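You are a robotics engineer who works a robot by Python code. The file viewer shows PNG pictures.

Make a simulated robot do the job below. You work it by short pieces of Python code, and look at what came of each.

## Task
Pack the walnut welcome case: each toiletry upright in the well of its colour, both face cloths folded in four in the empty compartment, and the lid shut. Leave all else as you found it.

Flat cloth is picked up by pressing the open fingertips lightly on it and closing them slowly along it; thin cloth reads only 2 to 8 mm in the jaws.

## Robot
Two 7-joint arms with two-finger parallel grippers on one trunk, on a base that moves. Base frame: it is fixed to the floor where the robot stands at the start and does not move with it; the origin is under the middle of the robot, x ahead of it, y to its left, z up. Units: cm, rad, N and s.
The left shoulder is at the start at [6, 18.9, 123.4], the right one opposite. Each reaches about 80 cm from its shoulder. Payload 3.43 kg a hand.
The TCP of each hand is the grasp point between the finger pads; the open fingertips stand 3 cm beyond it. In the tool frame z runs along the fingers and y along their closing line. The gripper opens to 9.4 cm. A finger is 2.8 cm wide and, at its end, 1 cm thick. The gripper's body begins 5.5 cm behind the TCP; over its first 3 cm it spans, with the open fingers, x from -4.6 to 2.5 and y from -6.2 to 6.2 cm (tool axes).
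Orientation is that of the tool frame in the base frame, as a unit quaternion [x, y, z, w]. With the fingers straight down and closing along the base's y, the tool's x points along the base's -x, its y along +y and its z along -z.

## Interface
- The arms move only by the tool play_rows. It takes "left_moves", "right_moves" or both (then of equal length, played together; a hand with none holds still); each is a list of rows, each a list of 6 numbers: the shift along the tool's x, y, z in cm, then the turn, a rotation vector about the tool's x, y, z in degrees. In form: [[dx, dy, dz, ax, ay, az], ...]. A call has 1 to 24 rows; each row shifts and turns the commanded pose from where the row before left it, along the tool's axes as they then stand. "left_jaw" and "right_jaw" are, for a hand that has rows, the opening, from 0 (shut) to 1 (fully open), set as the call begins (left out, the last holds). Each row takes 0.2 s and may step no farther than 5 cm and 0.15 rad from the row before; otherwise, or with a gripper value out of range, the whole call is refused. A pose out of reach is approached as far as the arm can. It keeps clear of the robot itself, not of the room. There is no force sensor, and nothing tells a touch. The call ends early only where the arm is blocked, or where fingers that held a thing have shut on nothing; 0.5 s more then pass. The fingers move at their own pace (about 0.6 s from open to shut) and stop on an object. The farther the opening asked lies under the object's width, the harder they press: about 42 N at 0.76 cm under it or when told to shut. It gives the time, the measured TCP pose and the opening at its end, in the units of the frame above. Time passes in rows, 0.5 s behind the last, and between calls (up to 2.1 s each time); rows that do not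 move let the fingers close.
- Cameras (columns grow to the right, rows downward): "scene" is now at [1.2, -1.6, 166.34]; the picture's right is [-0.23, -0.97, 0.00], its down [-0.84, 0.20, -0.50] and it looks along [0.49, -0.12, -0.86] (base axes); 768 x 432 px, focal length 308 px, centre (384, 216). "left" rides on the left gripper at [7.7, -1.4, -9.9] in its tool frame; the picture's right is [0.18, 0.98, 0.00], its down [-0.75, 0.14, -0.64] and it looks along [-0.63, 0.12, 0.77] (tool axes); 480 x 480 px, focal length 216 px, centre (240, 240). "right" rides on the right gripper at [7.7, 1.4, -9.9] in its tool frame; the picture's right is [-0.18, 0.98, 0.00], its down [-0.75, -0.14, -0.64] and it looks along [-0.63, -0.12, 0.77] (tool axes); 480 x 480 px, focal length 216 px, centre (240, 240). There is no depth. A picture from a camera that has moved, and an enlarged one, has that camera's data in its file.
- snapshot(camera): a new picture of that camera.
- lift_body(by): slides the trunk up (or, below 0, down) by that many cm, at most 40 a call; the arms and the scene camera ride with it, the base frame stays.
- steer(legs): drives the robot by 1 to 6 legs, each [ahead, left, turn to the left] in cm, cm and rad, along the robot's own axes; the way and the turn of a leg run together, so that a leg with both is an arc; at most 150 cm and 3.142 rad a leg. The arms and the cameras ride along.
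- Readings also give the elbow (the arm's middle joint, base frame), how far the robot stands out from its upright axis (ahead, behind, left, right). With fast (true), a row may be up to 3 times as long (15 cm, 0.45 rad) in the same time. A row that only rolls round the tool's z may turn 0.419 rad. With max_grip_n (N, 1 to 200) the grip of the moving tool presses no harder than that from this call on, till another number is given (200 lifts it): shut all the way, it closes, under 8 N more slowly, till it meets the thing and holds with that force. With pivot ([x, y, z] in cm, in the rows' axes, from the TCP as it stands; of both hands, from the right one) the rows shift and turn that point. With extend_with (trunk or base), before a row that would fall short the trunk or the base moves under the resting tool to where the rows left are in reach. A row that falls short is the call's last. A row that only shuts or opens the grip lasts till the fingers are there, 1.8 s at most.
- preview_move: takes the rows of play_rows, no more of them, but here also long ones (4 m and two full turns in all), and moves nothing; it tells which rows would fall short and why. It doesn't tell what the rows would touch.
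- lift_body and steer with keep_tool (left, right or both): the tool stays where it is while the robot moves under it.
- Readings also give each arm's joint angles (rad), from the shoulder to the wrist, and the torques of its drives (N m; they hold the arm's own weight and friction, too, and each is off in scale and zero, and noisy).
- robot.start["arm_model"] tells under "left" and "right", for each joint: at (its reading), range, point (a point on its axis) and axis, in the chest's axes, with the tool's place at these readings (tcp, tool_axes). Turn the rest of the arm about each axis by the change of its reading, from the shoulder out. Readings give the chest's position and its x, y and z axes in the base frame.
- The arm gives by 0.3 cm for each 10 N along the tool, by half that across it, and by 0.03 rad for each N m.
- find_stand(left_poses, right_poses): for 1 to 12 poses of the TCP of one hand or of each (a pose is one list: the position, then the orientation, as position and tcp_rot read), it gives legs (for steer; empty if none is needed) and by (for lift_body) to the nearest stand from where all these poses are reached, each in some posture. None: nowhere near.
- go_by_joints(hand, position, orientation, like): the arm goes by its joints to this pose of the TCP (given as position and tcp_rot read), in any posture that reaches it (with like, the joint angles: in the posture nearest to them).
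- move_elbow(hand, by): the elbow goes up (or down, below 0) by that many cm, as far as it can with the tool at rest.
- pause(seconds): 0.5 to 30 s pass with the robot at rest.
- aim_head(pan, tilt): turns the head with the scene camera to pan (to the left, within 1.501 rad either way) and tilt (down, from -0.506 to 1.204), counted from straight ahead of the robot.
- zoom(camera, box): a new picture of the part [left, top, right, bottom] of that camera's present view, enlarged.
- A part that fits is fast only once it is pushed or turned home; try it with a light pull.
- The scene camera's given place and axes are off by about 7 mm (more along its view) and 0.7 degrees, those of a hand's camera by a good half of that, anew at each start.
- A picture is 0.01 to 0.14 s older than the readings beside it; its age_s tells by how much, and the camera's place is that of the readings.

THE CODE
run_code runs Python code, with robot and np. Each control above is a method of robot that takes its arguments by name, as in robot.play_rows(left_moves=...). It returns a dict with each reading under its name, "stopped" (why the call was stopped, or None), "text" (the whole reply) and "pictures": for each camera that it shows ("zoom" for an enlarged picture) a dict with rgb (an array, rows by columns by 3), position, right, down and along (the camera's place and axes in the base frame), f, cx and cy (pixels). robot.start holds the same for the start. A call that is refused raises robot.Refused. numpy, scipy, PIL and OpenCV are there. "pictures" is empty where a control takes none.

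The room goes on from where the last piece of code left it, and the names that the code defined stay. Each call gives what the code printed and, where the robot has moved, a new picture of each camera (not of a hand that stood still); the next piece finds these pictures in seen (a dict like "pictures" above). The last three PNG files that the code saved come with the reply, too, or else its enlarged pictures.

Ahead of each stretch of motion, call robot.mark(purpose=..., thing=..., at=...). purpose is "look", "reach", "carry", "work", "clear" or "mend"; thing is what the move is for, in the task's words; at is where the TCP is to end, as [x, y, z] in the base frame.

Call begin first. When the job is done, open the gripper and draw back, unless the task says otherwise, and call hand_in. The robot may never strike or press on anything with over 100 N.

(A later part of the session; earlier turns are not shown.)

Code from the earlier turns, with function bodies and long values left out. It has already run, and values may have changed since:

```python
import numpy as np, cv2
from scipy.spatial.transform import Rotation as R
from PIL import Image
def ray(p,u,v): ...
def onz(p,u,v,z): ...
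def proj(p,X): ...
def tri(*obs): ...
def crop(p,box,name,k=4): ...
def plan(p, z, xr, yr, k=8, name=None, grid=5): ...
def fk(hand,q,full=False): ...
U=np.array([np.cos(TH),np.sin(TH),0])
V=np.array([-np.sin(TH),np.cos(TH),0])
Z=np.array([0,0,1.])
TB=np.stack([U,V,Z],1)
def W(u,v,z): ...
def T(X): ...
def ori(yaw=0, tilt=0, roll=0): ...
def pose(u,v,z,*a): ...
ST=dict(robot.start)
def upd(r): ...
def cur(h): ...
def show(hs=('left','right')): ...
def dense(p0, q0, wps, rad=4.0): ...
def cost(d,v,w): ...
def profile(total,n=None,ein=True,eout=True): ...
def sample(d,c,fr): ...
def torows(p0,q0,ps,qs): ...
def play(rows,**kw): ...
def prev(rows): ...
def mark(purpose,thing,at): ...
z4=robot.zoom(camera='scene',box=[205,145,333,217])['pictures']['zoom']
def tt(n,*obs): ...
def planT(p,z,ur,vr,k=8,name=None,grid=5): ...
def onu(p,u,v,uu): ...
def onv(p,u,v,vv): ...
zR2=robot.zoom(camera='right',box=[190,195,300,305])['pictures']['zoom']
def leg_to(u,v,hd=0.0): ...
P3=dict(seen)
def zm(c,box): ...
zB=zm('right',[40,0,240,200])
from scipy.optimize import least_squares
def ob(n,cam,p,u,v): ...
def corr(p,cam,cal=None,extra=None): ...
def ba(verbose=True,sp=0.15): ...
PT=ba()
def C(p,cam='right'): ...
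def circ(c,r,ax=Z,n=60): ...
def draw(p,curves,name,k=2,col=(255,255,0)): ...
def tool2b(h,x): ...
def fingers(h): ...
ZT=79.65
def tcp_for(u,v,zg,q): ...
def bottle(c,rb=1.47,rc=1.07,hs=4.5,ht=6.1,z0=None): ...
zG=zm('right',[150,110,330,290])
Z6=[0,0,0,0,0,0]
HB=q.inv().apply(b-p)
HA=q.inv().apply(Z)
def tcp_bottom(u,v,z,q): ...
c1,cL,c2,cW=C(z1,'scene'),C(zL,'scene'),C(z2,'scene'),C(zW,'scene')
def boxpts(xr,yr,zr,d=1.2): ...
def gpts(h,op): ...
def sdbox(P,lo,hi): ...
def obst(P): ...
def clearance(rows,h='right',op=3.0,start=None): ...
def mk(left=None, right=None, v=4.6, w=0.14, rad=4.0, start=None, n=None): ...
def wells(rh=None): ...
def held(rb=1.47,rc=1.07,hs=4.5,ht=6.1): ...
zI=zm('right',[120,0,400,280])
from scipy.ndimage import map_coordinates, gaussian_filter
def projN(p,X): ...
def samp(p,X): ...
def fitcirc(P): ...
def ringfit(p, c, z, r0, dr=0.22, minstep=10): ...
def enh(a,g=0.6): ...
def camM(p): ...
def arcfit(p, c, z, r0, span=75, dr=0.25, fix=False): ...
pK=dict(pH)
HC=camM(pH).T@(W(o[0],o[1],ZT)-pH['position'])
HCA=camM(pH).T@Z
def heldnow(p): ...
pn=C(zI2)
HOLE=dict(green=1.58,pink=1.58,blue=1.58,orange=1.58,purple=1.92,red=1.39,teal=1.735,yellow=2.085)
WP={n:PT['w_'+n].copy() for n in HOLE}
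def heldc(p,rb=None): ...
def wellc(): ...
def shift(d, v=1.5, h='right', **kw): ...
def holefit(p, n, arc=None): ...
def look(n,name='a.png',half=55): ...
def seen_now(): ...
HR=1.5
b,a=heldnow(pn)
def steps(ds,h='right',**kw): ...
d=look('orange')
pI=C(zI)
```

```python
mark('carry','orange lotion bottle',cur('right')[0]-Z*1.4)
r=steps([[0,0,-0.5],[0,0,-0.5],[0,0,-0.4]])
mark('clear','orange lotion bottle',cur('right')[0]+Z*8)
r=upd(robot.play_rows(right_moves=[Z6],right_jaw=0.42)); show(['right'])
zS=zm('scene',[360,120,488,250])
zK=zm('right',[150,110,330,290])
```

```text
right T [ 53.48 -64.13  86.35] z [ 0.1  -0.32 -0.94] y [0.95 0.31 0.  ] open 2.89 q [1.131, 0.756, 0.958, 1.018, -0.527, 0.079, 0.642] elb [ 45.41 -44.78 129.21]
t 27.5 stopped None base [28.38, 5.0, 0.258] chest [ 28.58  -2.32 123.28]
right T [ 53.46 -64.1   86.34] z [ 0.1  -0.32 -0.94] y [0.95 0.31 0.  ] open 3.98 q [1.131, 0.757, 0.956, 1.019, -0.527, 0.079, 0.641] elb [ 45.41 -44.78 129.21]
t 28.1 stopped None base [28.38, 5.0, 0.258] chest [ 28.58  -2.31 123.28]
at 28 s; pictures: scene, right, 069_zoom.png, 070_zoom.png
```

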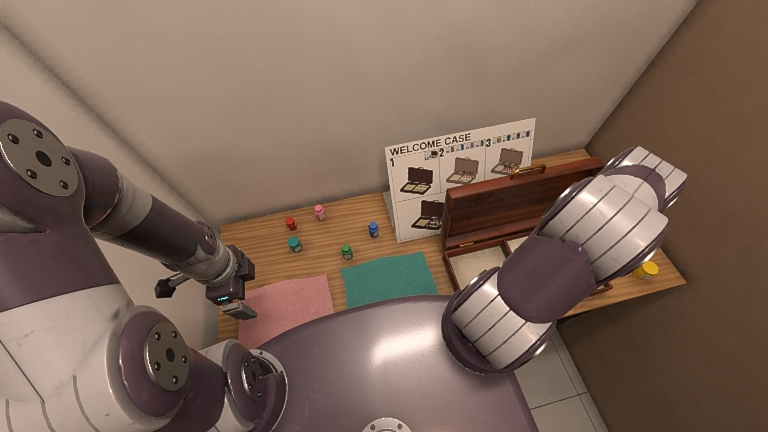

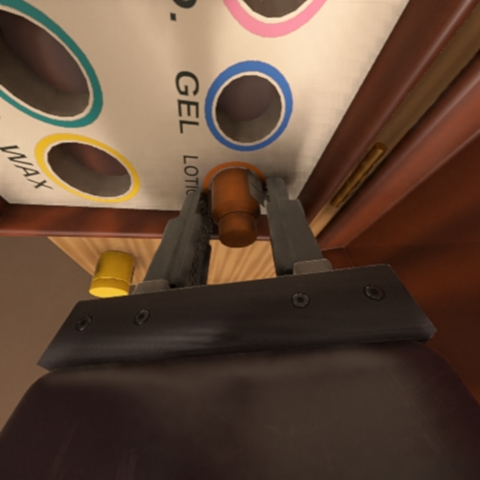

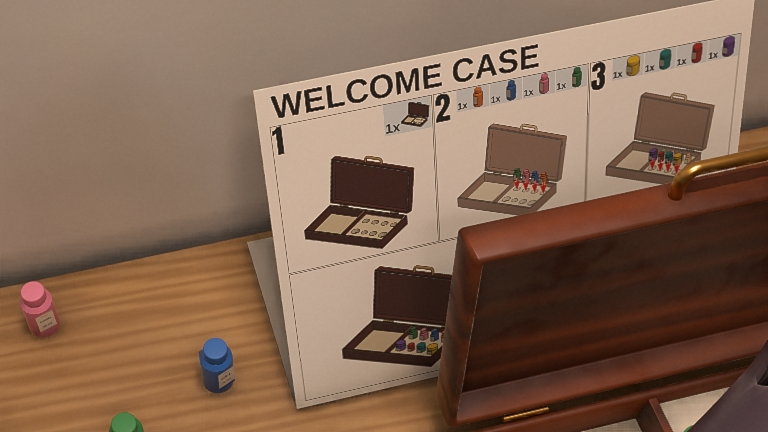

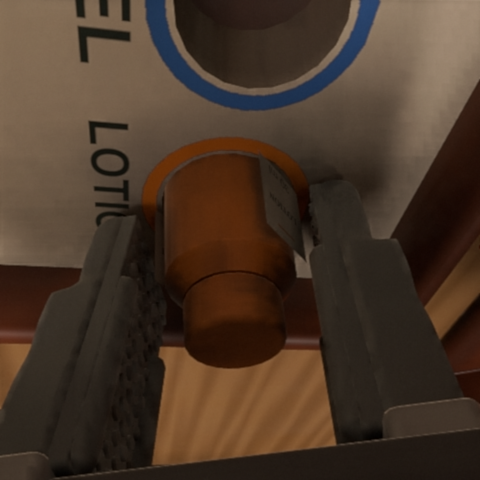

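```python
cS=C(zS,'scene')
tt('card TL',(c1,29,168),(cS,253,90)); tt('card TR',(c1,465,21),(C(P3['scene'],'scene'),537,118))
print('card BL',T(onz(cS,298,408,ZT)),'stand',T(onz(cS,247,242,ZT)))
tt('lid rim TL',(c1,250,269),(cS,470,263))
def play(rows,later=None,split=None,**kw):
    n=len(next(iter(rows.values()))); k=int(np.ceil(n/24))
    if later and k==1: k=2
    cuts=[int(round(n*i/k)) for i in range(k+1)] if split is None else [0,split,n]
    for j in range(len(cuts)-1):
        a_=dict(kw) if j==0 else dict(later or {})
        r=upd(robot.play_rows(**{a:b[cuts[j]:cuts[j+1]] for a,b in rows.items()},**a_))
        if r['stopped']: print('STOPPED',r['stopped']); break
    return r
p,q=cur('right'); qB=ori(-90,10); c=PT['c_blue']
g=tcp_for(c[0],c[1],ZT+3.6,qB); pre=g+Z*5.5
wps=[(p+Z*7,q,2.5,2.2),(W(51.5,-51,101),ori(-80,12),6),(W(54,-29,103),ori(-90,8),8),(W(66,-9,100),qB,6),(pre+Z*2.5,qB,2,3.5),(pre,qB,1,2)]
rows=mk(right=wps); r=prev(rows); b=clearance(rows,op=6.5)
b=clearance(mk(right=[(g,qB)],start={'right':(pre,qB)}),op=6.5,start=(pre,qB))
```

```text
card TL [ 83.29 -17.64 105.94] [0.03, 0.03]
card TR [ 82.52 -60.05 106.03] [0.15, 0.15]
card BL [ 67.94 -17.56  79.65] stand [ 87.15 -17.7   79.65]
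lid rim TL [ 64.31 -28.48 105.06] [0.04, 0.04]
rows 22
every row is in reach
{'lid': (1.2, 'fing', 0), 'card': (2.6, 'body', 20), 'case': (0.5, 'fing', 0), 'walls': (9.0, 'body', 20)}
{'lid': (14.3, 'body', 0), 'card': (2.6, 'body', 0), 'case': (17.5, 'body', 1), 'walls': (9.0, 'body', 0)}
at 28 s; pictures: scene
```

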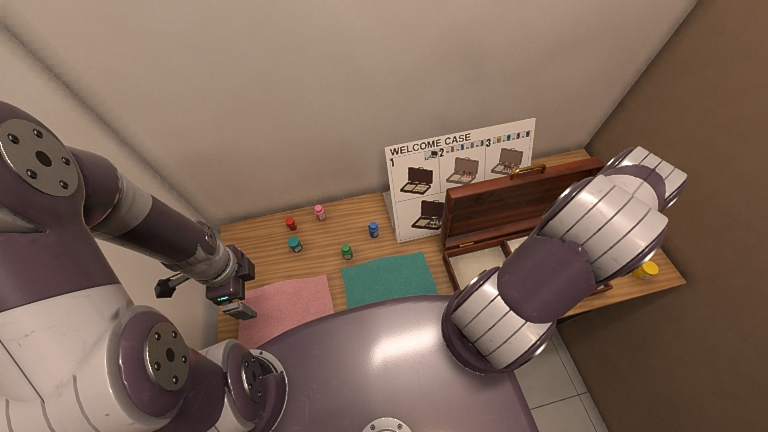

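```python
wps=[(p+Z*7,q,2.5,2.2),(W(51.5,-51,101),ori(-80,8),6),(W(54,-29,103),ori(-90,2),8),(W(66,-9,100),ori(-90,7),6),(pre+Z*2.5,qB,2,3.5),(pre,qB,1,2)]
rows=mk(right=wps); b=clearance(rows,op=4)
def playm(rows,split,m1,m2,kw1={},kw2={}):
    mark(*m1); r=upd(robot.play_rows(**{a:b[:split] for a,b in rows.items()},**kw1))
    if r['stopped']: print('STOPPED',r['stopped']); return r
    mark(*m2); return play({a:b[split:] for a,b in rows.items()},**kw2)
r=playm(rows,4,('clear','orange lotion bottle',p+Z*7),('reach','blue gel bottle',g),kw2=dict(right_jaw=0.68)); show(['right'])
def near(c,z0=None,half=60,ht=3):
    p0=C(seen_now()); m=np.clip(proj(p0,W(c[0],c[1],(z0 or ZT)+ht)),half,480-half)
    return C(zm('right',[m[0]-half,m[1]-half,m[0]+half,m[1]+half]))
pp=near(c); o=arcfit(pp,c,79.68,1.5,80,fix=True); print(o)
draw(pp,bottle(o[0],1.5),'a.png')
```

```text
{'lid': (2.2, 'fing', 0), 'card': (2.6, 'body', 20), 'case': (1.0, 'fing', 0), 'walls': (9.0, 'body', 20)}
right T [ 72.81 -10.86  90.83] z [-0.   -0.18 -0.98] y [ 1.  0. -0.] open 6.4 q [-0.353, 0.639, 0.885, 1.155, -0.33, 0.548, 2.206] elb [ 58.36 -12.44 133.71]
t 34.2 stopped None base [28.38, 5.0, 0.258] chest [ 28.66  -2.1  123.69]
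(array([ 72.95, -11.25,   1.5 ]), 25, 10)
at 34 s; pictures: scene, right, a.png
```

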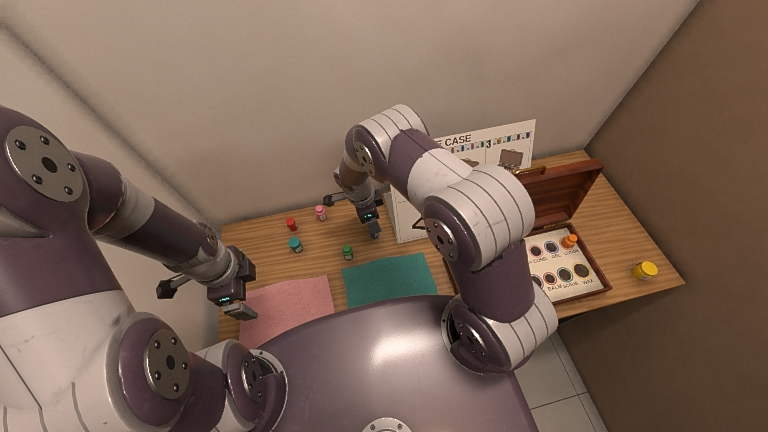

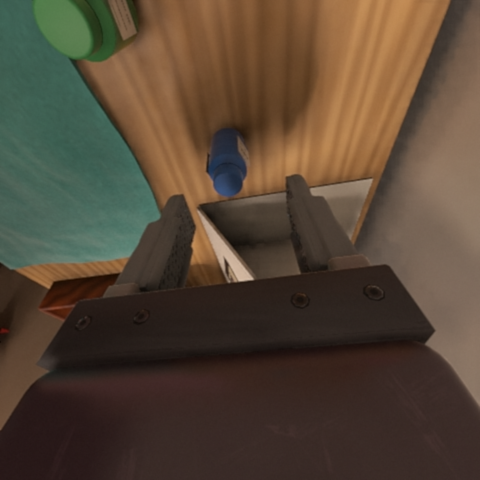

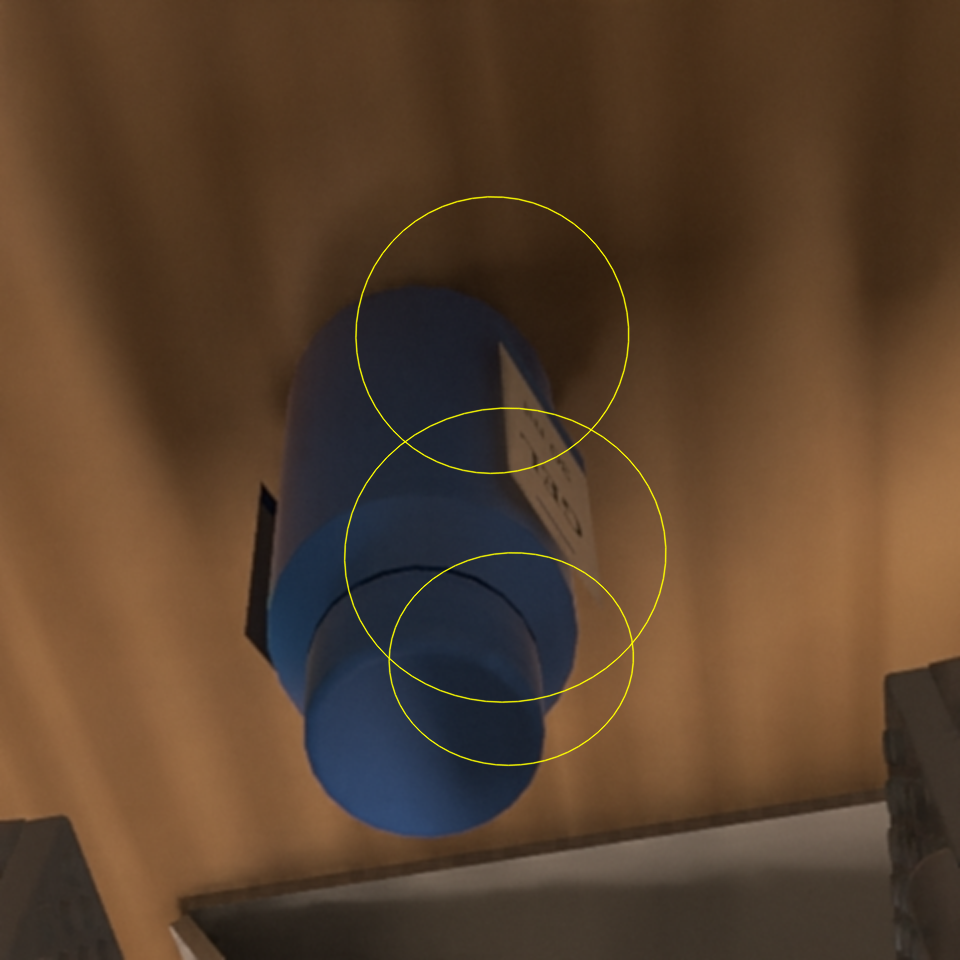

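```python
pw=C(seen['right']); P5=dict(seen)
cv=bottle(PT['c_blue'],1.5)+bottle(PT['c_green'],1.5)+[W(67.94,-17.56,ZT),W(87.15,-17.7,ZT)]
draw(pw,cv,'a.png')
print('blue cap',T(onz(pp,425/2,738/2,ZT+6.1)),'green cap',T(onz(pw,60,27,ZT+6.1)),'card',T(onz(pw,197.5,206.5,ZT)),T(onz(pw,373,178,ZT)))
zS=zm('scene',[280,190,408,270]); draw(C(zS,'scene'),bottle(PT['c_green'],1.5)+bottle(PT['c_pink'],1.5)+fingers('right')+[tool2b('right',[7.7,1.4,-9.9])],'b.png',k=1.5)
print(T(pw['position']),T(tool2b('right',[7.7,1.4,-9.9])),T(seen['right']['position']))
```

```text
blue cap [ 72.05 -11.85  85.75] green cap [66.77 -2.57 85.75] card [ 66.92 -18.5   79.65] [ 86.41 -18.52  79.65]
[74.09 -2.53 98.89] [74.2  -1.51 99.19] [74.14 -1.56 99.34]
at 34 s; pictures: a.png, b.png
```

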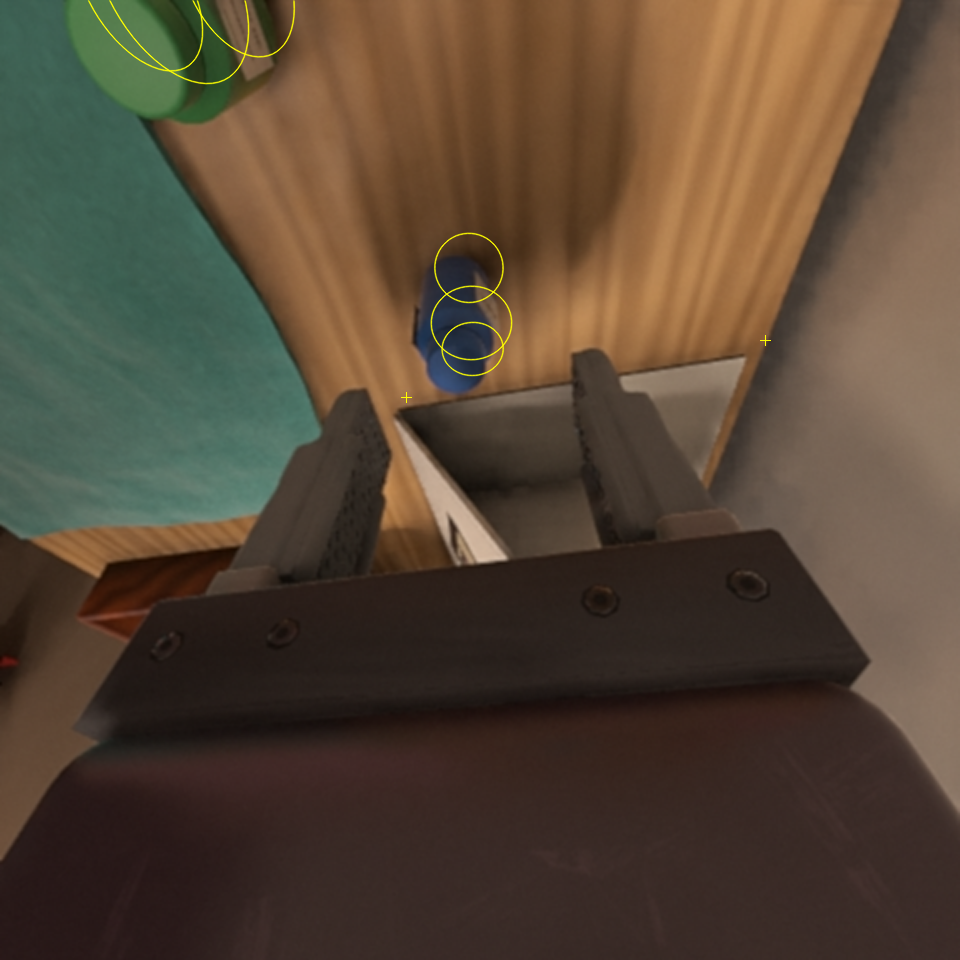

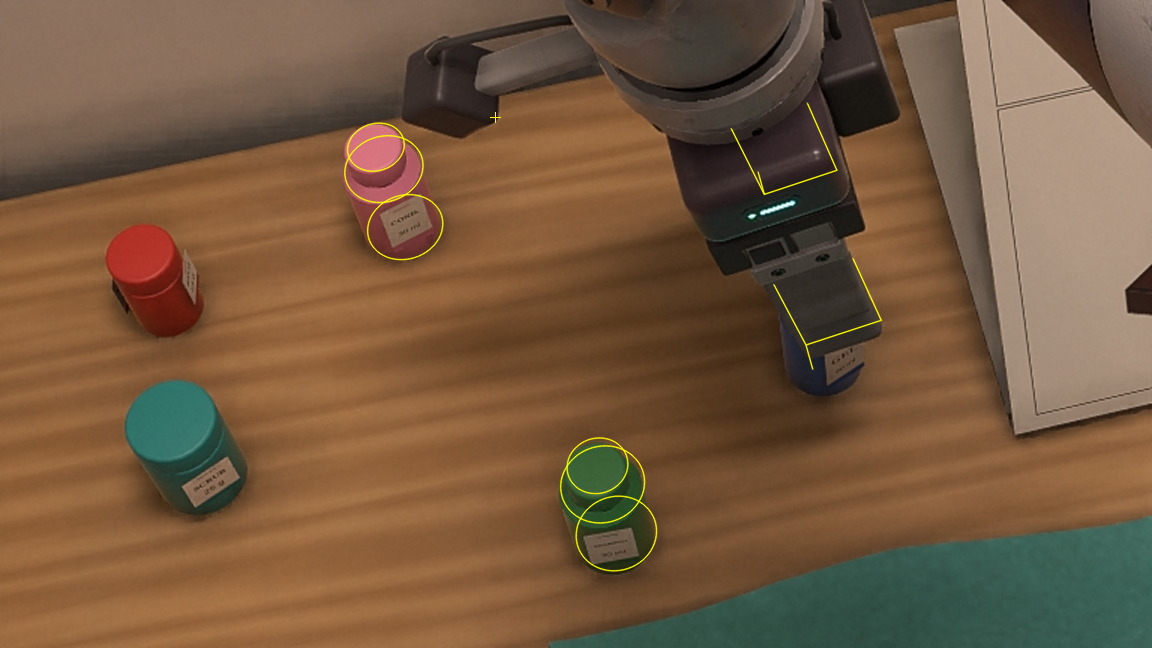

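```python
def feat(p):
    a=cv2.GaussianBlur(p['rgb'].astype('f4'),(0,0),0.9)+4; s=a.sum(-1,keepdims=True)
    return np.concatenate([a/s*255,np.log(s)*22],-1)
def contour(p,x,sh,ax=Z,parts='bsc'):
    # x: bottom centre (table); sh: r, body side top, cap radius, cap side foot, top. gives points and outward directions
    r,hs,rc,hc,ht=sh; b=W(*x); d=p['position']-b; d=d-ax*(d@ax); D=np.linalg.norm(d); e1=d/D; e2=np.cross(ax,e1); P=[];N=[]
    def rad(a): return e1*np.cos(a)+e2*np.sin(a)
    ab=np.arccos(r/D); ac=np.arccos(rc/D)
    if 'b' in parts:
        for a in np.linspace(-ab,ab,30): P.append(b+ax*0.03+r*rad(a)); N.append(rad(a+0.02)*r-rad(a)*r)
    if 's' in parts:
        for s in(1,-1):
            for h in np.linspace(0.2,hs,10): P.append(b+ax*h+r*rad(s*ab)); N.append(ax*0.05)
    if 'c' in parts:
        for a in np.linspace(ac,2*np.pi-ac,30): P.append(b+ax*ht+rc*rad(a)); N.append(rad(a+0.02)*rc-rad(a)*rc)
        for s in(1,-1):
            for h in np.linspace(hc,ht,4): P.append(b+ax*h+rc*rad(s*ac)); N.append(ax*0.05)
    P=np.array(P); uv=projN(p,P); t=projN(p,P+np.array(N))-uv; t/=np.linalg.norm(t,axis=1,keepdims=True)
    return uv,np.stack([t[:,1],-t[:,0]],1)
def silfit(p,x0,sh,free=(),wins=(14,7,4,3),ax=Z,name=None,parts='bsc',fixz=False):
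    F=feat(p); x=np.r_[x0,[sh[i] for i in free]].astype(float)
    def shp(x):
        s=list(sh)
        for j,i in enumerate(free): s[i]=x[3+j]
        return s
    for wdw in wins:
        uv,n=contour(p,x[:3],shp(x),ax,parts); ts=np.arange(-wdw-1.5,wdw+1.51,0.5)
        Q=uv[:,None]+ts[None,:,None]*n[:,None]
        col=np.stack([map_coordinates(F[...,k],[Q[...,1]-0.5,Q[...,0]-0.5],order=1,mode='nearest') for k in range(4)],-1)
        g=np.linalg.norm(col[:,6:]-col[:,:-6],axis=-1); tm=ts[3:-3]
        j=g.argmax(1); wg=np.clip(g-0.7*g.max(1,keepdims=True),0,None)*(np.abs(tm[None]-tm[j][:,None])<2.6)
        off=(wg*tm).sum(1)/wg.sum(1); E=uv+off[:,None]*n; ok=g.max(1)>3
        zp=x0[2]
        def res(y): return np.r_[(((contour(p,y[:3],shp(y),ax,parts)[0]-E)*n).sum(1))[ok],(y[2]-zp)*(300 if fixz else 1.0)]
        s=least_squares(res,x,loss='cauchy',f_scale=max(0.5,wdw/6)); x=s.x
    good=np.abs(s.fun[:-1])<1
    if name:
        im=cv2.resize(enh(p['rgb'],0.75),None,fx=2,fy=2,interpolation=cv2.INTER_CUBIC)
        for a in contour(p,x[:3],shp(x),ax,parts)[0]: cv2.circle(im,tuple(int(round(c*2-0.5)) for c in a),1,(255,255,0),-1)
        Image.fromarray(im).save(name)
    return x,int(good.sum()),len(uv)
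SB=[1.5,4.3,1.08,5.3,6.08]
print('orange, open',silfit(C(zG),(77.9,2.05,ZT),SB,free=(2,4),wins=(5,4,3,3),name='a.png'))
print('orange, held',silfit(pK,(78.0,1.97,ZT),SB,free=(2,4),wins=(5,4,3,3)))
print('blue',silfit(pp,(72.1,-11.9,ZT),SB,free=(2,4),name='b.png'))
print('blue fixed shape',silfit(pp,(72.1,-11.9,ZT),SB))
print('blue zB',silfit(C(zB),(72.78,-11.22,ZT),SB,free=(2,4),wins=(5,4,3,3)))
print('green zR2',silfit(C(zR2),(67.84,-1.95,ZT),SB,free=(2,4),wins=(5,4,3,3)))
for n in('green','pink','blue','orange'): print(n,'scene',silfit(C(z4,'scene'),(*PT['c_'+n][:2],ZT),SB,free=(0,2,4),wins=(5,4,3,3),fixz=True))
```

```text
orange, open (array([77.85,  2.08, 79.68,  1.07,  6.09]), 72, 88)
orange, held (array([77.97,  1.96, 79.63,  1.08,  6.17]), 76, 88)
blue (array([ 72.02, -11.91,  79.79,   1.06,   5.97]), 70, 88)
blue fixed shape (array([ 72.  , -12.01,  79.53]), 68, 88)
blue zB (array([ 72.8 , -11.17,  79.86,   1.08,   5.95]), 76, 88)
green zR2 (array([70.28, -1.53, 77.98,  1.11,  6.47]), 82, 88)
green scene (array([67.7 , -1.88, 79.65,  1.41,  1.07,  6.06]), 86, 88)
pink scene (array([82.95,  3.68, 79.65,  1.47,  1.13,  6.06]), 66, 88)
blue scene (array([ 72.76, -11.15,  79.65,   1.42,   1.07,   6.08]), 79, 88)
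orange scene (array([75.88,  3.67, 79.65,  1.44,  1.12,  6.12]), 77, 88)
at 34 s; pictures: a.png, b.png
```

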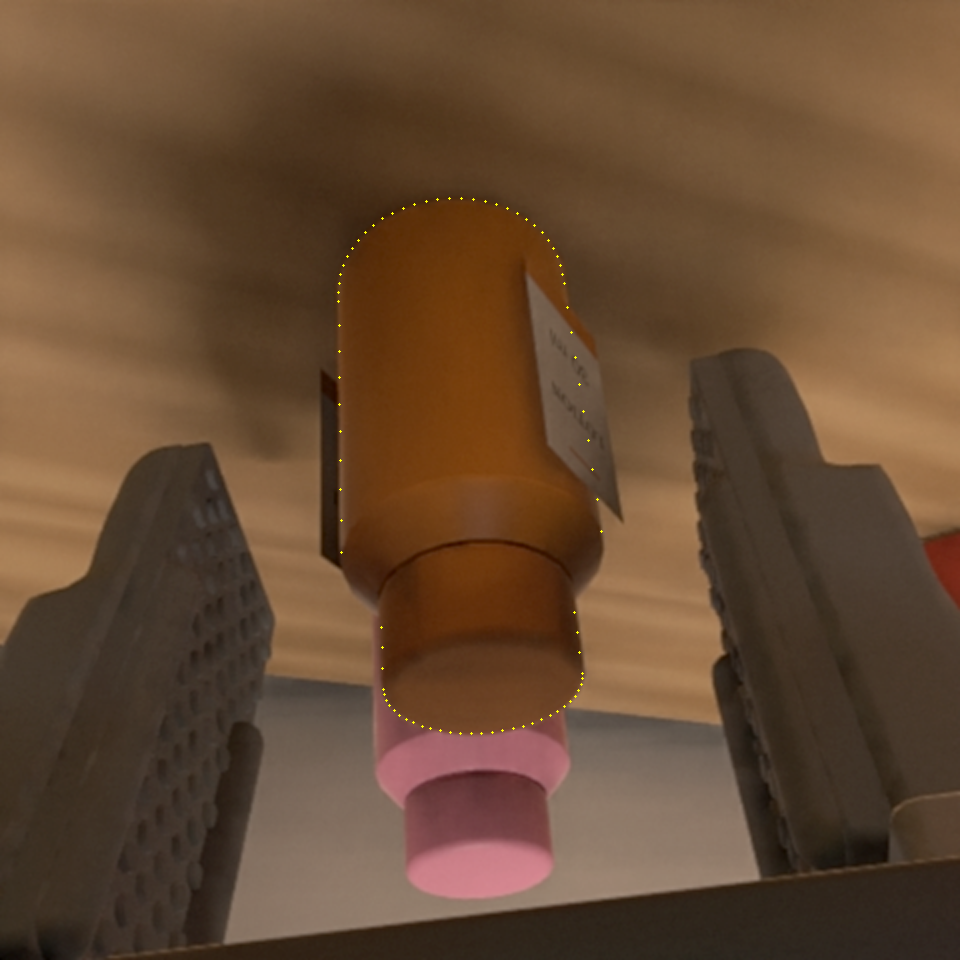

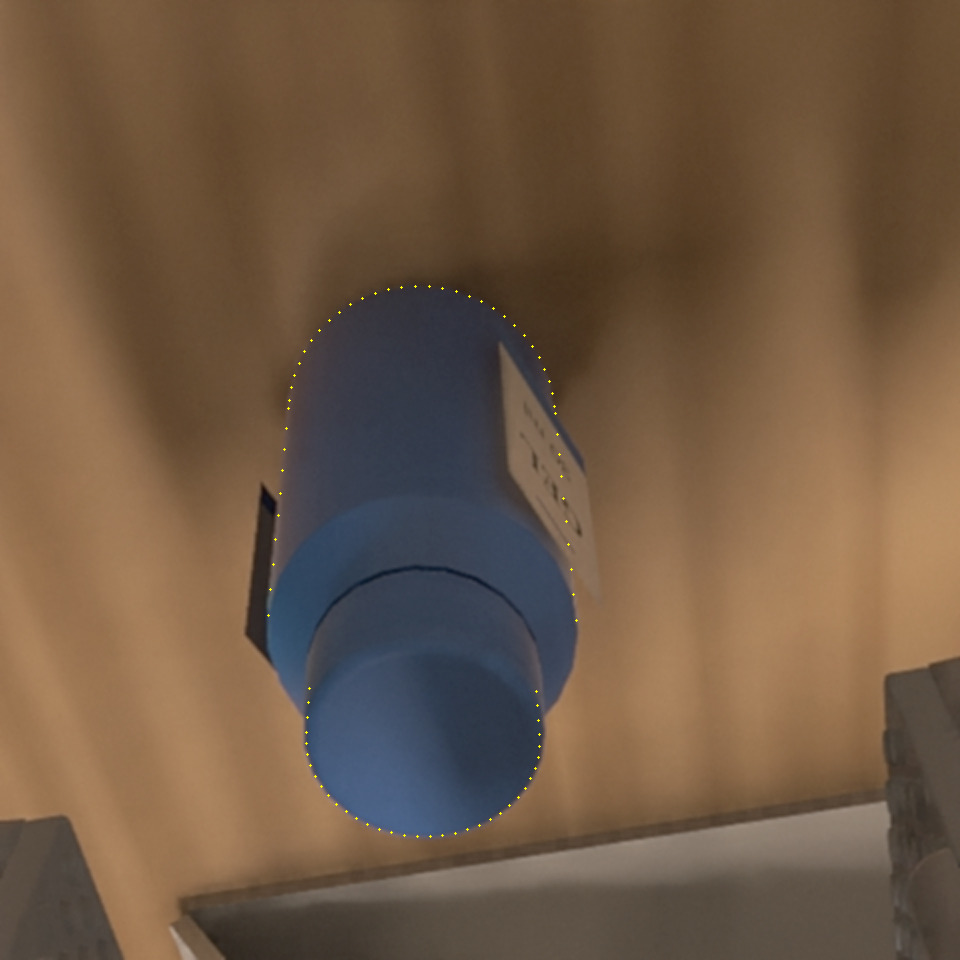

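```python
MOUNT={}
for h in('left','right'):
    q0=R.from_quat(robot.start[h+'_tcp_rot']); pc=robot.start['pictures'][h]
    MOUNT[h]=(q0.inv().apply(pc['position']-np.array(robot.start[h+'_position'])),q0.inv()*R.from_matrix(camM(pc)))
print(MOUNT['right'][0],MOUNT['left'][0])
def settle(h='right'):
    pc=robot.snapshot(camera=h)['pictures'][h]; q=R.from_matrix(camM(pc))*MOUNT[h][1].inv()
    ST[h+'_position']=list(pc['position']-q.apply(MOUNT[h][0])); ST[h+'_tcp_rot']=list(q.as_quat()); return pc
def grasp_at(x,q,hg=3.6): return tcp_for(x[0],x[1],x[2]+hg,q)+q.apply([0.15,0.15,0])
def close(n=15,h='right'):
    r=upd(robot.play_rows(**{h+'_moves':[Z6],h+'_jaw':0.0},max_grip_n=n)); show([h]); return r
settle(); show(['right'])
g=grasp_at((72.0,-11.95,79.7),qB); p,q=cur('right')
mark('reach','blue gel bottle',g)
r=play(mk(right=[(np.r_[g[:2],p[2]-1.5],qB,0.8),(g,qB)],v=1.3)); show(['right'])
zG=C(zm('right',[150,110,330,290])); o=silfit(zG,(72.0,-11.95,ZT),SB,name='a.png'); print(o)
print('in tool',cur('right')[1].inv().apply(W(o[0][0],o[0][1],o[0][2]+3.6)-cur('right')[0]))
```

```text
[  7.78   1.31 -10.05] [  7.69  -1.44 -10.07]
right T [ 72.84 -11.02  90.86] z [-0.   -0.18 -0.98] y [ 1.  0. -0.] open 6.4 q [-0.353, 0.639, 0.885, 1.155, -0.33, 0.548, 2.206] elb [ 58.36 -12.44 133.71]
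t 34.2 stopped None base [28.38, 5.0, 0.258] chest [ 28.66  -2.1  123.69]
right T [ 72.12 -11.18  85.58] z [ 0.   -0.17 -0.99] y [1. 0. 0.] open 6.4 q [-0.347, 0.78, 0.911, 1.068, -0.37, 0.466, 2.248] elb [ 59.37 -12.15 129.7 ]
t 35.9 stopped None base [28.38, 5.0, 0.258] chest [ 28.67  -2.09 123.69]
(array([ 72.02, -12.  ,  79.56]), 65, 88)
in tool [-0.39 -0.11  2.52]
at 36 s; pictures: scene, right, a.png
```

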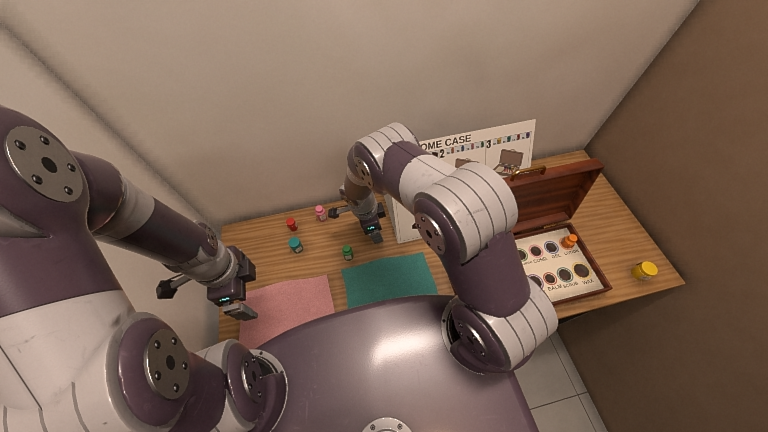

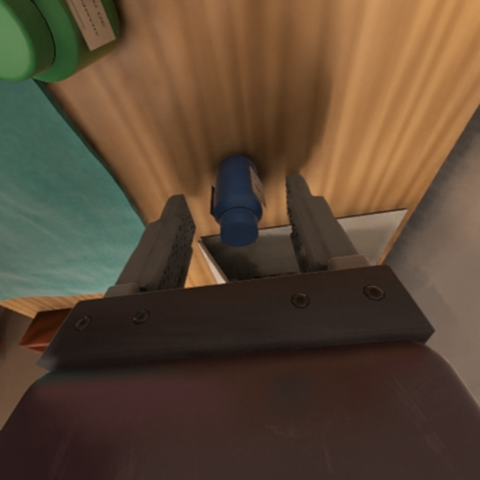

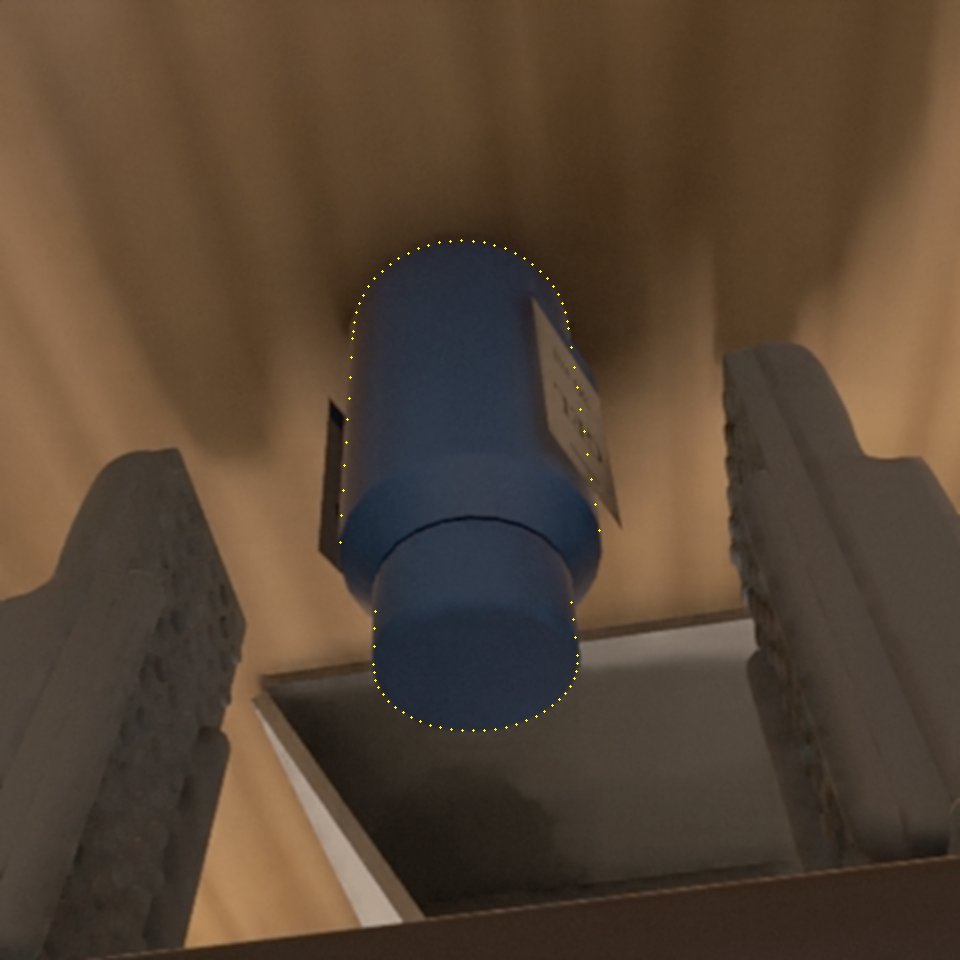

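```python
def silfit2(p,x0,sh,ax0=Z,wins=(5,4,3,3),name=None,parts='bsc',sz=0.3,st=1.2):
    # position and lean free
    F=feat(p); x=np.r_[x0,0,0].astype(float)
    def A(y): return R.from_rotvec(np.radians(y[3])*U+np.radians(y[4])*V).apply(ax0)
    for wdw in wins:
        uv,n=contour(p,x[:3],sh,A(x),parts); ts=np.arange(-wdw-1.5,wdw+1.51,0.5); Q=uv[:,None]+ts[None,:,None]*n[:,None]
        col=np.stack([map_coordinates(F[...,k],[Q[...,1]-0.5,Q[...,0]-0.5],order=1,mode='nearest') for k in range(4)],-1)
        g=np.linalg.norm(col[:,6:]-col[:,:-6],axis=-1); tm=ts[3:-3]; j=g.argmax(1)
        wg=np.clip(g-0.7*g.max(1,keepdims=True),0,None)*(np.abs(tm[None]-tm[j][:,None])<2.6)
        E=uv+((wg*tm).sum(1)/wg.sum(1))[:,None]*n; ok=g.max(1)>3
        def res(y):
            e=(((contour(p,y[:3],sh,A(y),parts)[0]-E)*n).sum(1))[ok]; f=max(0.5,wdw/6)
            return np.r_[np.sign(e)*f*np.sqrt(np.log1p((e/f)**2)),(y[2]-x0[2])/sz*0.8,y[3:]/st*0.8]
        s=least_squares(res,x); x=s.x
    if name:
        im=cv2.resize(enh(p['rgb'],0.75),None,fx=2,fy=2,interpolation=cv2.INTER_CUBIC)
        for a in contour(p,x[:3],sh,A(x),parts)[0]: cv2.circle(im,tuple(int(round(c*2-0.5)) for c in a),1,(255,255,0),-1)
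        Image.fromarray(im).save(name)
    print('fit',np.round(x,2).tolist(),int((np.abs(s.fun[:-3])<0.6).sum()),'of',len(uv))
    return x[:3],A(x)
def sethold(p,x,ax):
    global HC,HCA,HB,HA
    HC=camM(p).T@(W(*x)-p['position']); HCA=camM(p).T@ax
    tp,tq=cur('right'); HB=tq.inv().apply(W(*x)-tp); HA=tq.inv().apply(ax); print('HB',HB,'HA',np.round(HA,3))
SB=[1.5,4.3,1.07,5.3,6.08]
silfit2(zG,(72.0,-11.95,79.65),SB)
r=close(15); settle()
zH=C(zm('right',[150,110,330,290])); x,ax=silfit2(zH,(72.0,-11.95,79.65),SB,name='a.png'); sethold(zH,x,ax)
def carry_wps(n,qP,lift=7.5,zb=85.6,via=True):
    p,q=cur('right'); w=WP[n]; hov=tcp_bottom(w[0],w[1],zb,qP)
    return p,q,hov
qP=ori(-90,10); p,q,hov=carry_wps('blue',qP)
wps=[(p+Z*8,q,3,2.2),(W(63,-9,101),ori(-90,5),7),(W(54,-29,103),ori(-90,2),8),(W(52,-52,100),ori(-90,9),5),(hov+Z*3.5,qP,2.5),(hov,qP,1,2.2)]
rows=mk(right=wps); r=prev(rows); b=clearance(rows)
```

```text
fit [72.02, -11.98, 79.61, -0.28, 0.13] 66 of 88
right T [ 72.08 -11.17  85.61] z [ 0.01 -0.17 -0.98] y [ 1.   -0.    0.01] open 2.89 q [-0.349, 0.775, 0.916, 1.068, -0.377, 0.464, 2.264] elb [ 59.26 -12.15 129.7 ]
t 38.8 stopped None base [28.38, 5.0, 0.258] chest [ 28.66  -2.09 123.68]
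fit [71.87, -11.97, 79.69, -0.46, -0.01] 67 of 88
HB [ 0.44 -0.25  5.95] HA [-0.17  0.   -0.99]
rows 21
every row is in reach
{'lid': (2.5, 'body', 9), 'card': (2.1, 'body', 2), 'case': (4.3, 'fing', 20), 'walls': (9.7, 'body', 0)}
at 39 s; pictures: scene, right, a.png
```

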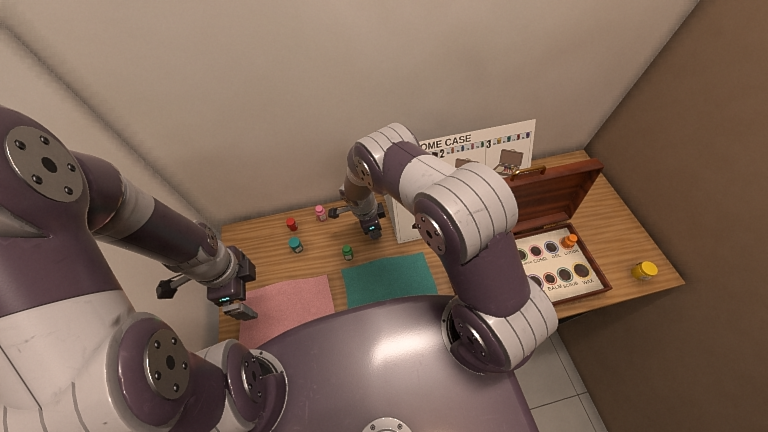

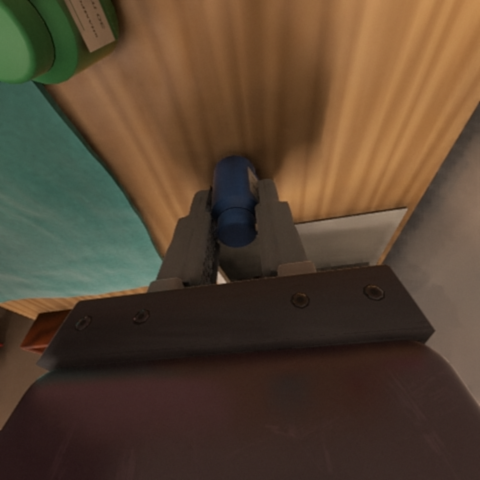

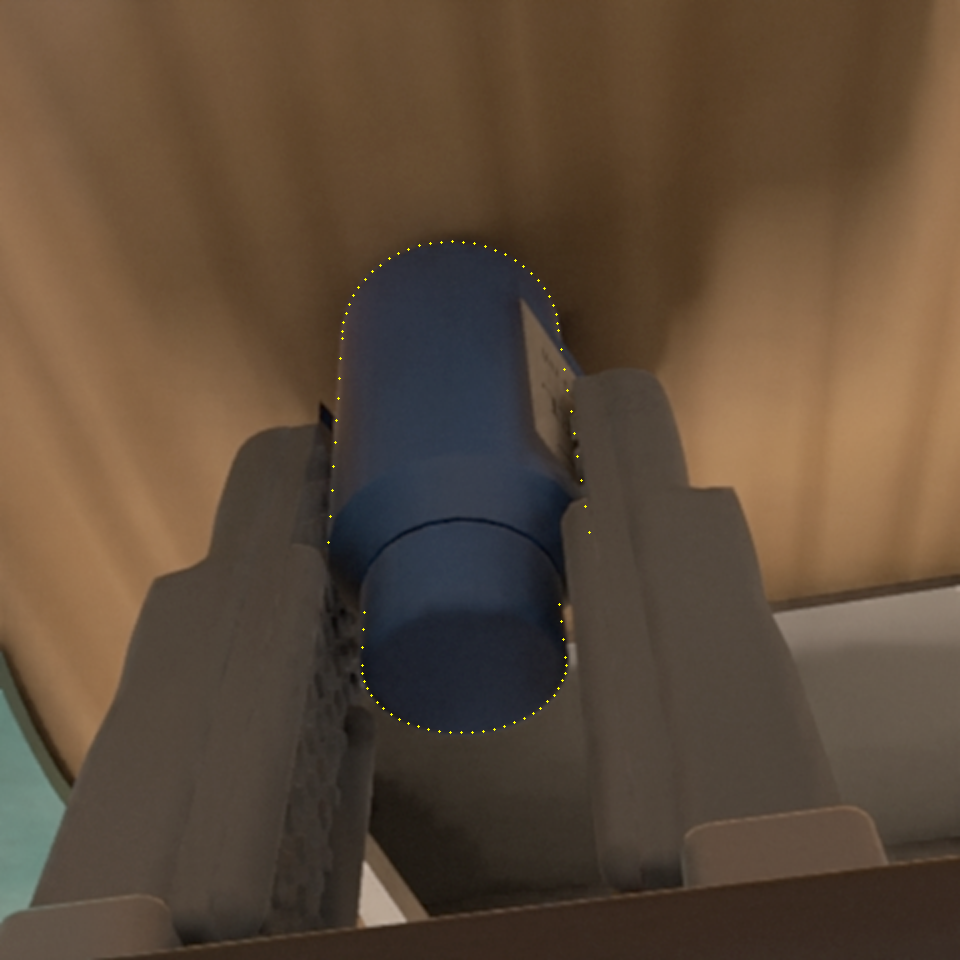

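```python
p,q,hov=carry_wps('blue',qP,zb=83.6)
wps=[(p+Z*8+V*0.5,q,3,2.2),(W(63,-9,101),ori(-90,5),7),(W(53.5,-29,103),ori(-90,2),8),(W(52,-53,99),ori(-90,9),5),(hov+Z*4.5,qP,2.5),(hov,qP,1,1.8)]
rows=mk(right=wps); print(len(rows['right_moves'])); b=clearance(rows)
mark('carry','blue gel bottle',hov)
r=play(rows); show(['right'])
def holesearch(p,n):
    # coarse search for the ring when the estimate is off by more than 2 mm
    best=None; th=np.linspace(0,2*np.pi,48,endpoint=False); e=np.stack([np.cos(th),np.sin(th),0*th],1)
    for du in np.arange(-1.2,1.21,0.1):
        for dv in np.arange(-1.2,1.21,0.1):
            c=WP[n]+[du,dv,0]
            a=samp(p,(c+e*(HOLE[n]+0.07))@TB.T).sum(-1); b=samp(p,(c+e*(HOLE[n]-0.1))@TB.T).sum(-1)
            s=np.nansum(np.clip(a-b,-40,80))
            if best is None or s>best[0]: best=(s,c)
    return best[1]
_hf=holefit
def look(n,name='a.png',half=55,search=True):
    p0=C(settle()); c=proj(p0,p0['position']+camM(p0)@HC); c2=proj(p0,W(*WP[n])); m=(c+c2)/2; hh=max(half,abs(c-c2).max()/2+45)
    m=np.clip(m,hh,480-hh); p=C(zm('right',[m[0]-hh,m[1]-hh,m[0]+hh,m[1]+hh])); b,a=heldnow(p)
    old=WP[n].copy()
    if search and b[2]>82.7: WP[n]=holesearch(p,n)
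    o=holefit(p,n) if b[2]>82.7 else None
    print('held',np.round(b,2).tolist(),np.round(a,3).tolist(),'hole',o,'was',old)
    if o is not None and o[2]>0.7*o[1]: WP[n][:2]=o[0]
    else: WP[n]=old
    draw(p,heldc(p)+[circ(W(*WP[n]),HOLE[n])],name); print('offset',WP[n]-b); global LP; LP=p
    return WP[n]-b
d=look('blue')
```

```text
22
{'lid': (2.6, 'body', 9), 'card': (2.1, 'body', 0), 'case': (2.6, 'fing', 21), 'walls': (9.7, 'body', 0)}
right T [ 54.12 -59.43  89.34] z [ 0.   -0.17 -0.99] y [1. 0. 0.] open 2.89 q [1.052, 0.74, 0.744, 1.283, -0.353, 0.239, 0.852] elb [ 47.59 -44.43 133.57]
t 44.3 stopped None base [28.38, 5.0, 0.258] chest [ 28.6   -2.28 123.9 ]
held [53.87, -60.19, 83.42] [0.005, 0.003, 1.0] hole (array([ 53.45, -60.17]), 44, 44) was [ 53.73 -60.2   82.5 ]
offset [-0.42  0.02 -0.92]
at 44 s; pictures: scene, right, a.png
```

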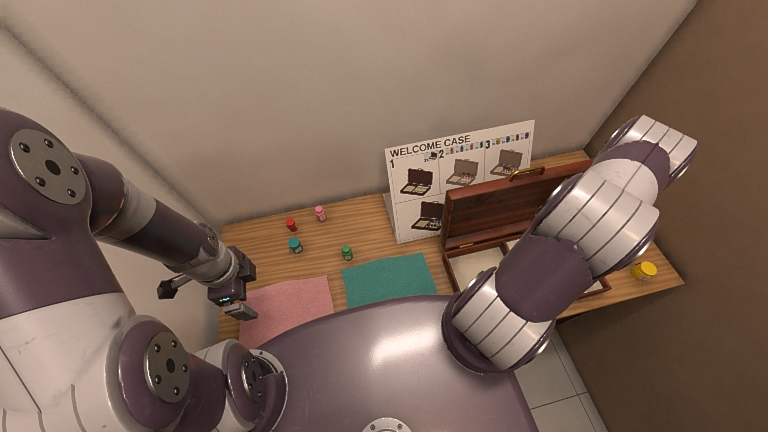

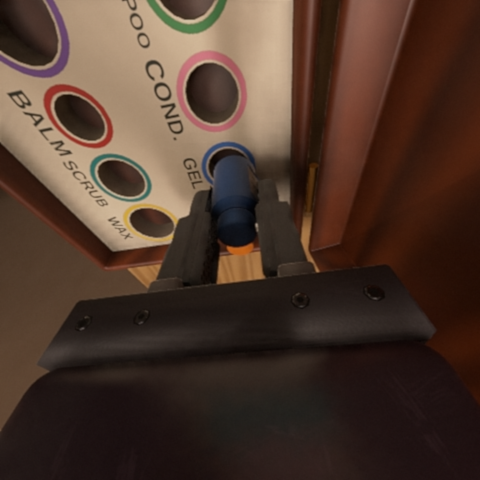

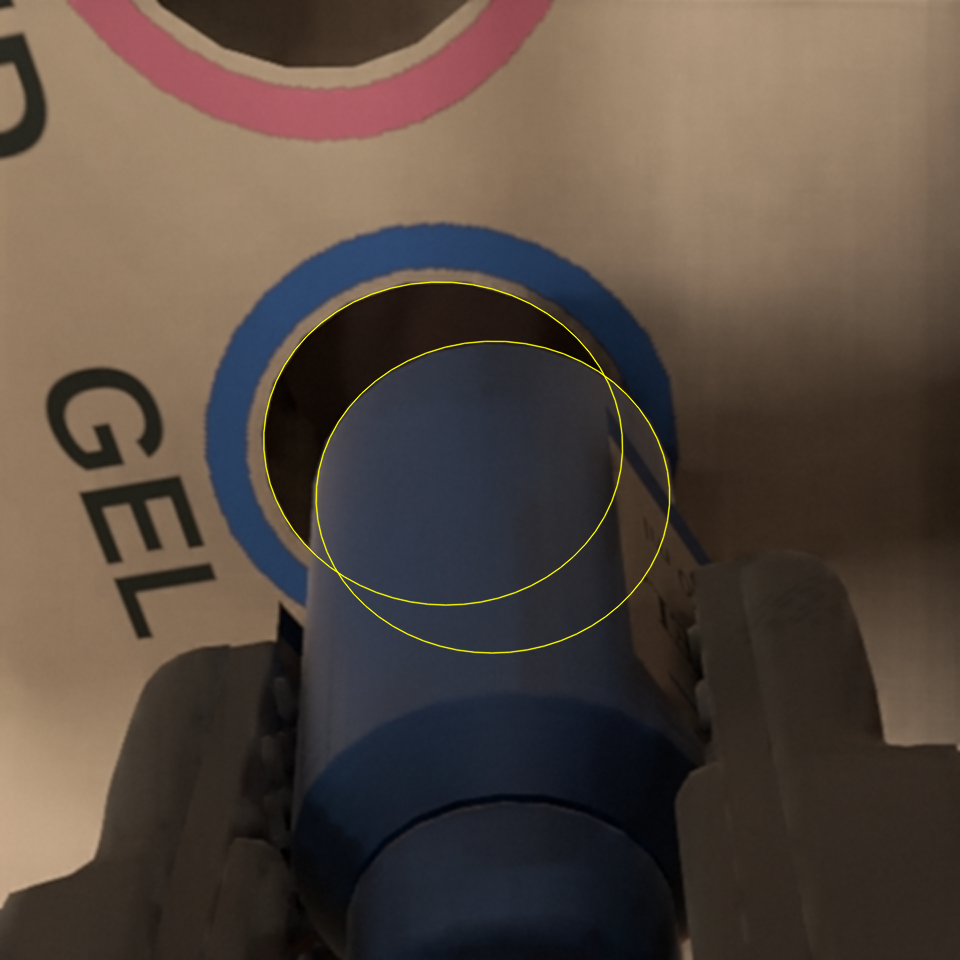

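```python
REF=dict(green=(53.91,-50.372),pink=(53.83,-55.26),blue=(53.752,-60.201),orange=(53.675,-65.089),purple=(45.394,-50.285),red=(45.287,-54.939),teal=(45.213,-59.525),yellow=(45.129,-64.671))
def planez(names,off,box=(0,0,300,300)):
    p=C(zm('right',box)); A=[];B=[]
    for n in names:
        o=ringfit(p,np.array(REF[n])+off,82.5,HOLE[n],0.13)
        if o is not None and o[2]>0.75*o[1] and o[1]>60: A.append(REF[n]);B.append(o[0][:2]); print(n,np.round(o[0],2).tolist(),o[1:])
    A=np.array(A);B=np.array(B)
    if len(A)<2: return
    s=np.sqrt(((B-B.mean(0))**2).sum()/((A-A.mean(0))**2).sum()); hc=p['position'][2]-82.5
    print('scale',round(s,4),'plane z',round(p['position'][2]-hc/s,2))
planez(['pink','red','teal'],np.array([-0.3,0.03]))
mark('carry','blue gel bottle',cur('right')[0]+TB@(d+[0,0,-2.0]))
r=steps([[d[0]*0.6,d[1]*0.6,-0.25],[d[0]*0.4,d[1]*0.4,-0.25]])
d=look('blue')
```

```text
pink [53.52, -55.28, 1.57] (90, 90)
red [45.01, -54.95, 1.37] (90, 90)
teal [44.95, -59.5, 1.71] (90, 90)
scale 0.9948 plane z 82.42
right T [ 53.69 -59.44  88.84] z [ 0.   -0.17 -0.99] y [1. 0. 0.] open 2.89 q [1.061, 0.749, 0.752, 1.278, -0.363, 0.229, 0.853] elb [ 47.44 -44.61 133.19]
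t 45.2 stopped None base [28.38, 5.0, 0.258] chest [ 28.59  -2.29 123.9 ]
held [53.45, -60.2, 82.93] [0.005, 0.002, 1.0] hole (array([ 53.46, -60.21]), 40, 40) was [ 53.45 -60.17  82.5 ]
offset [ 0.01 -0.01 -0.43]
at 45 s; pictures: scene, right, a.png
```

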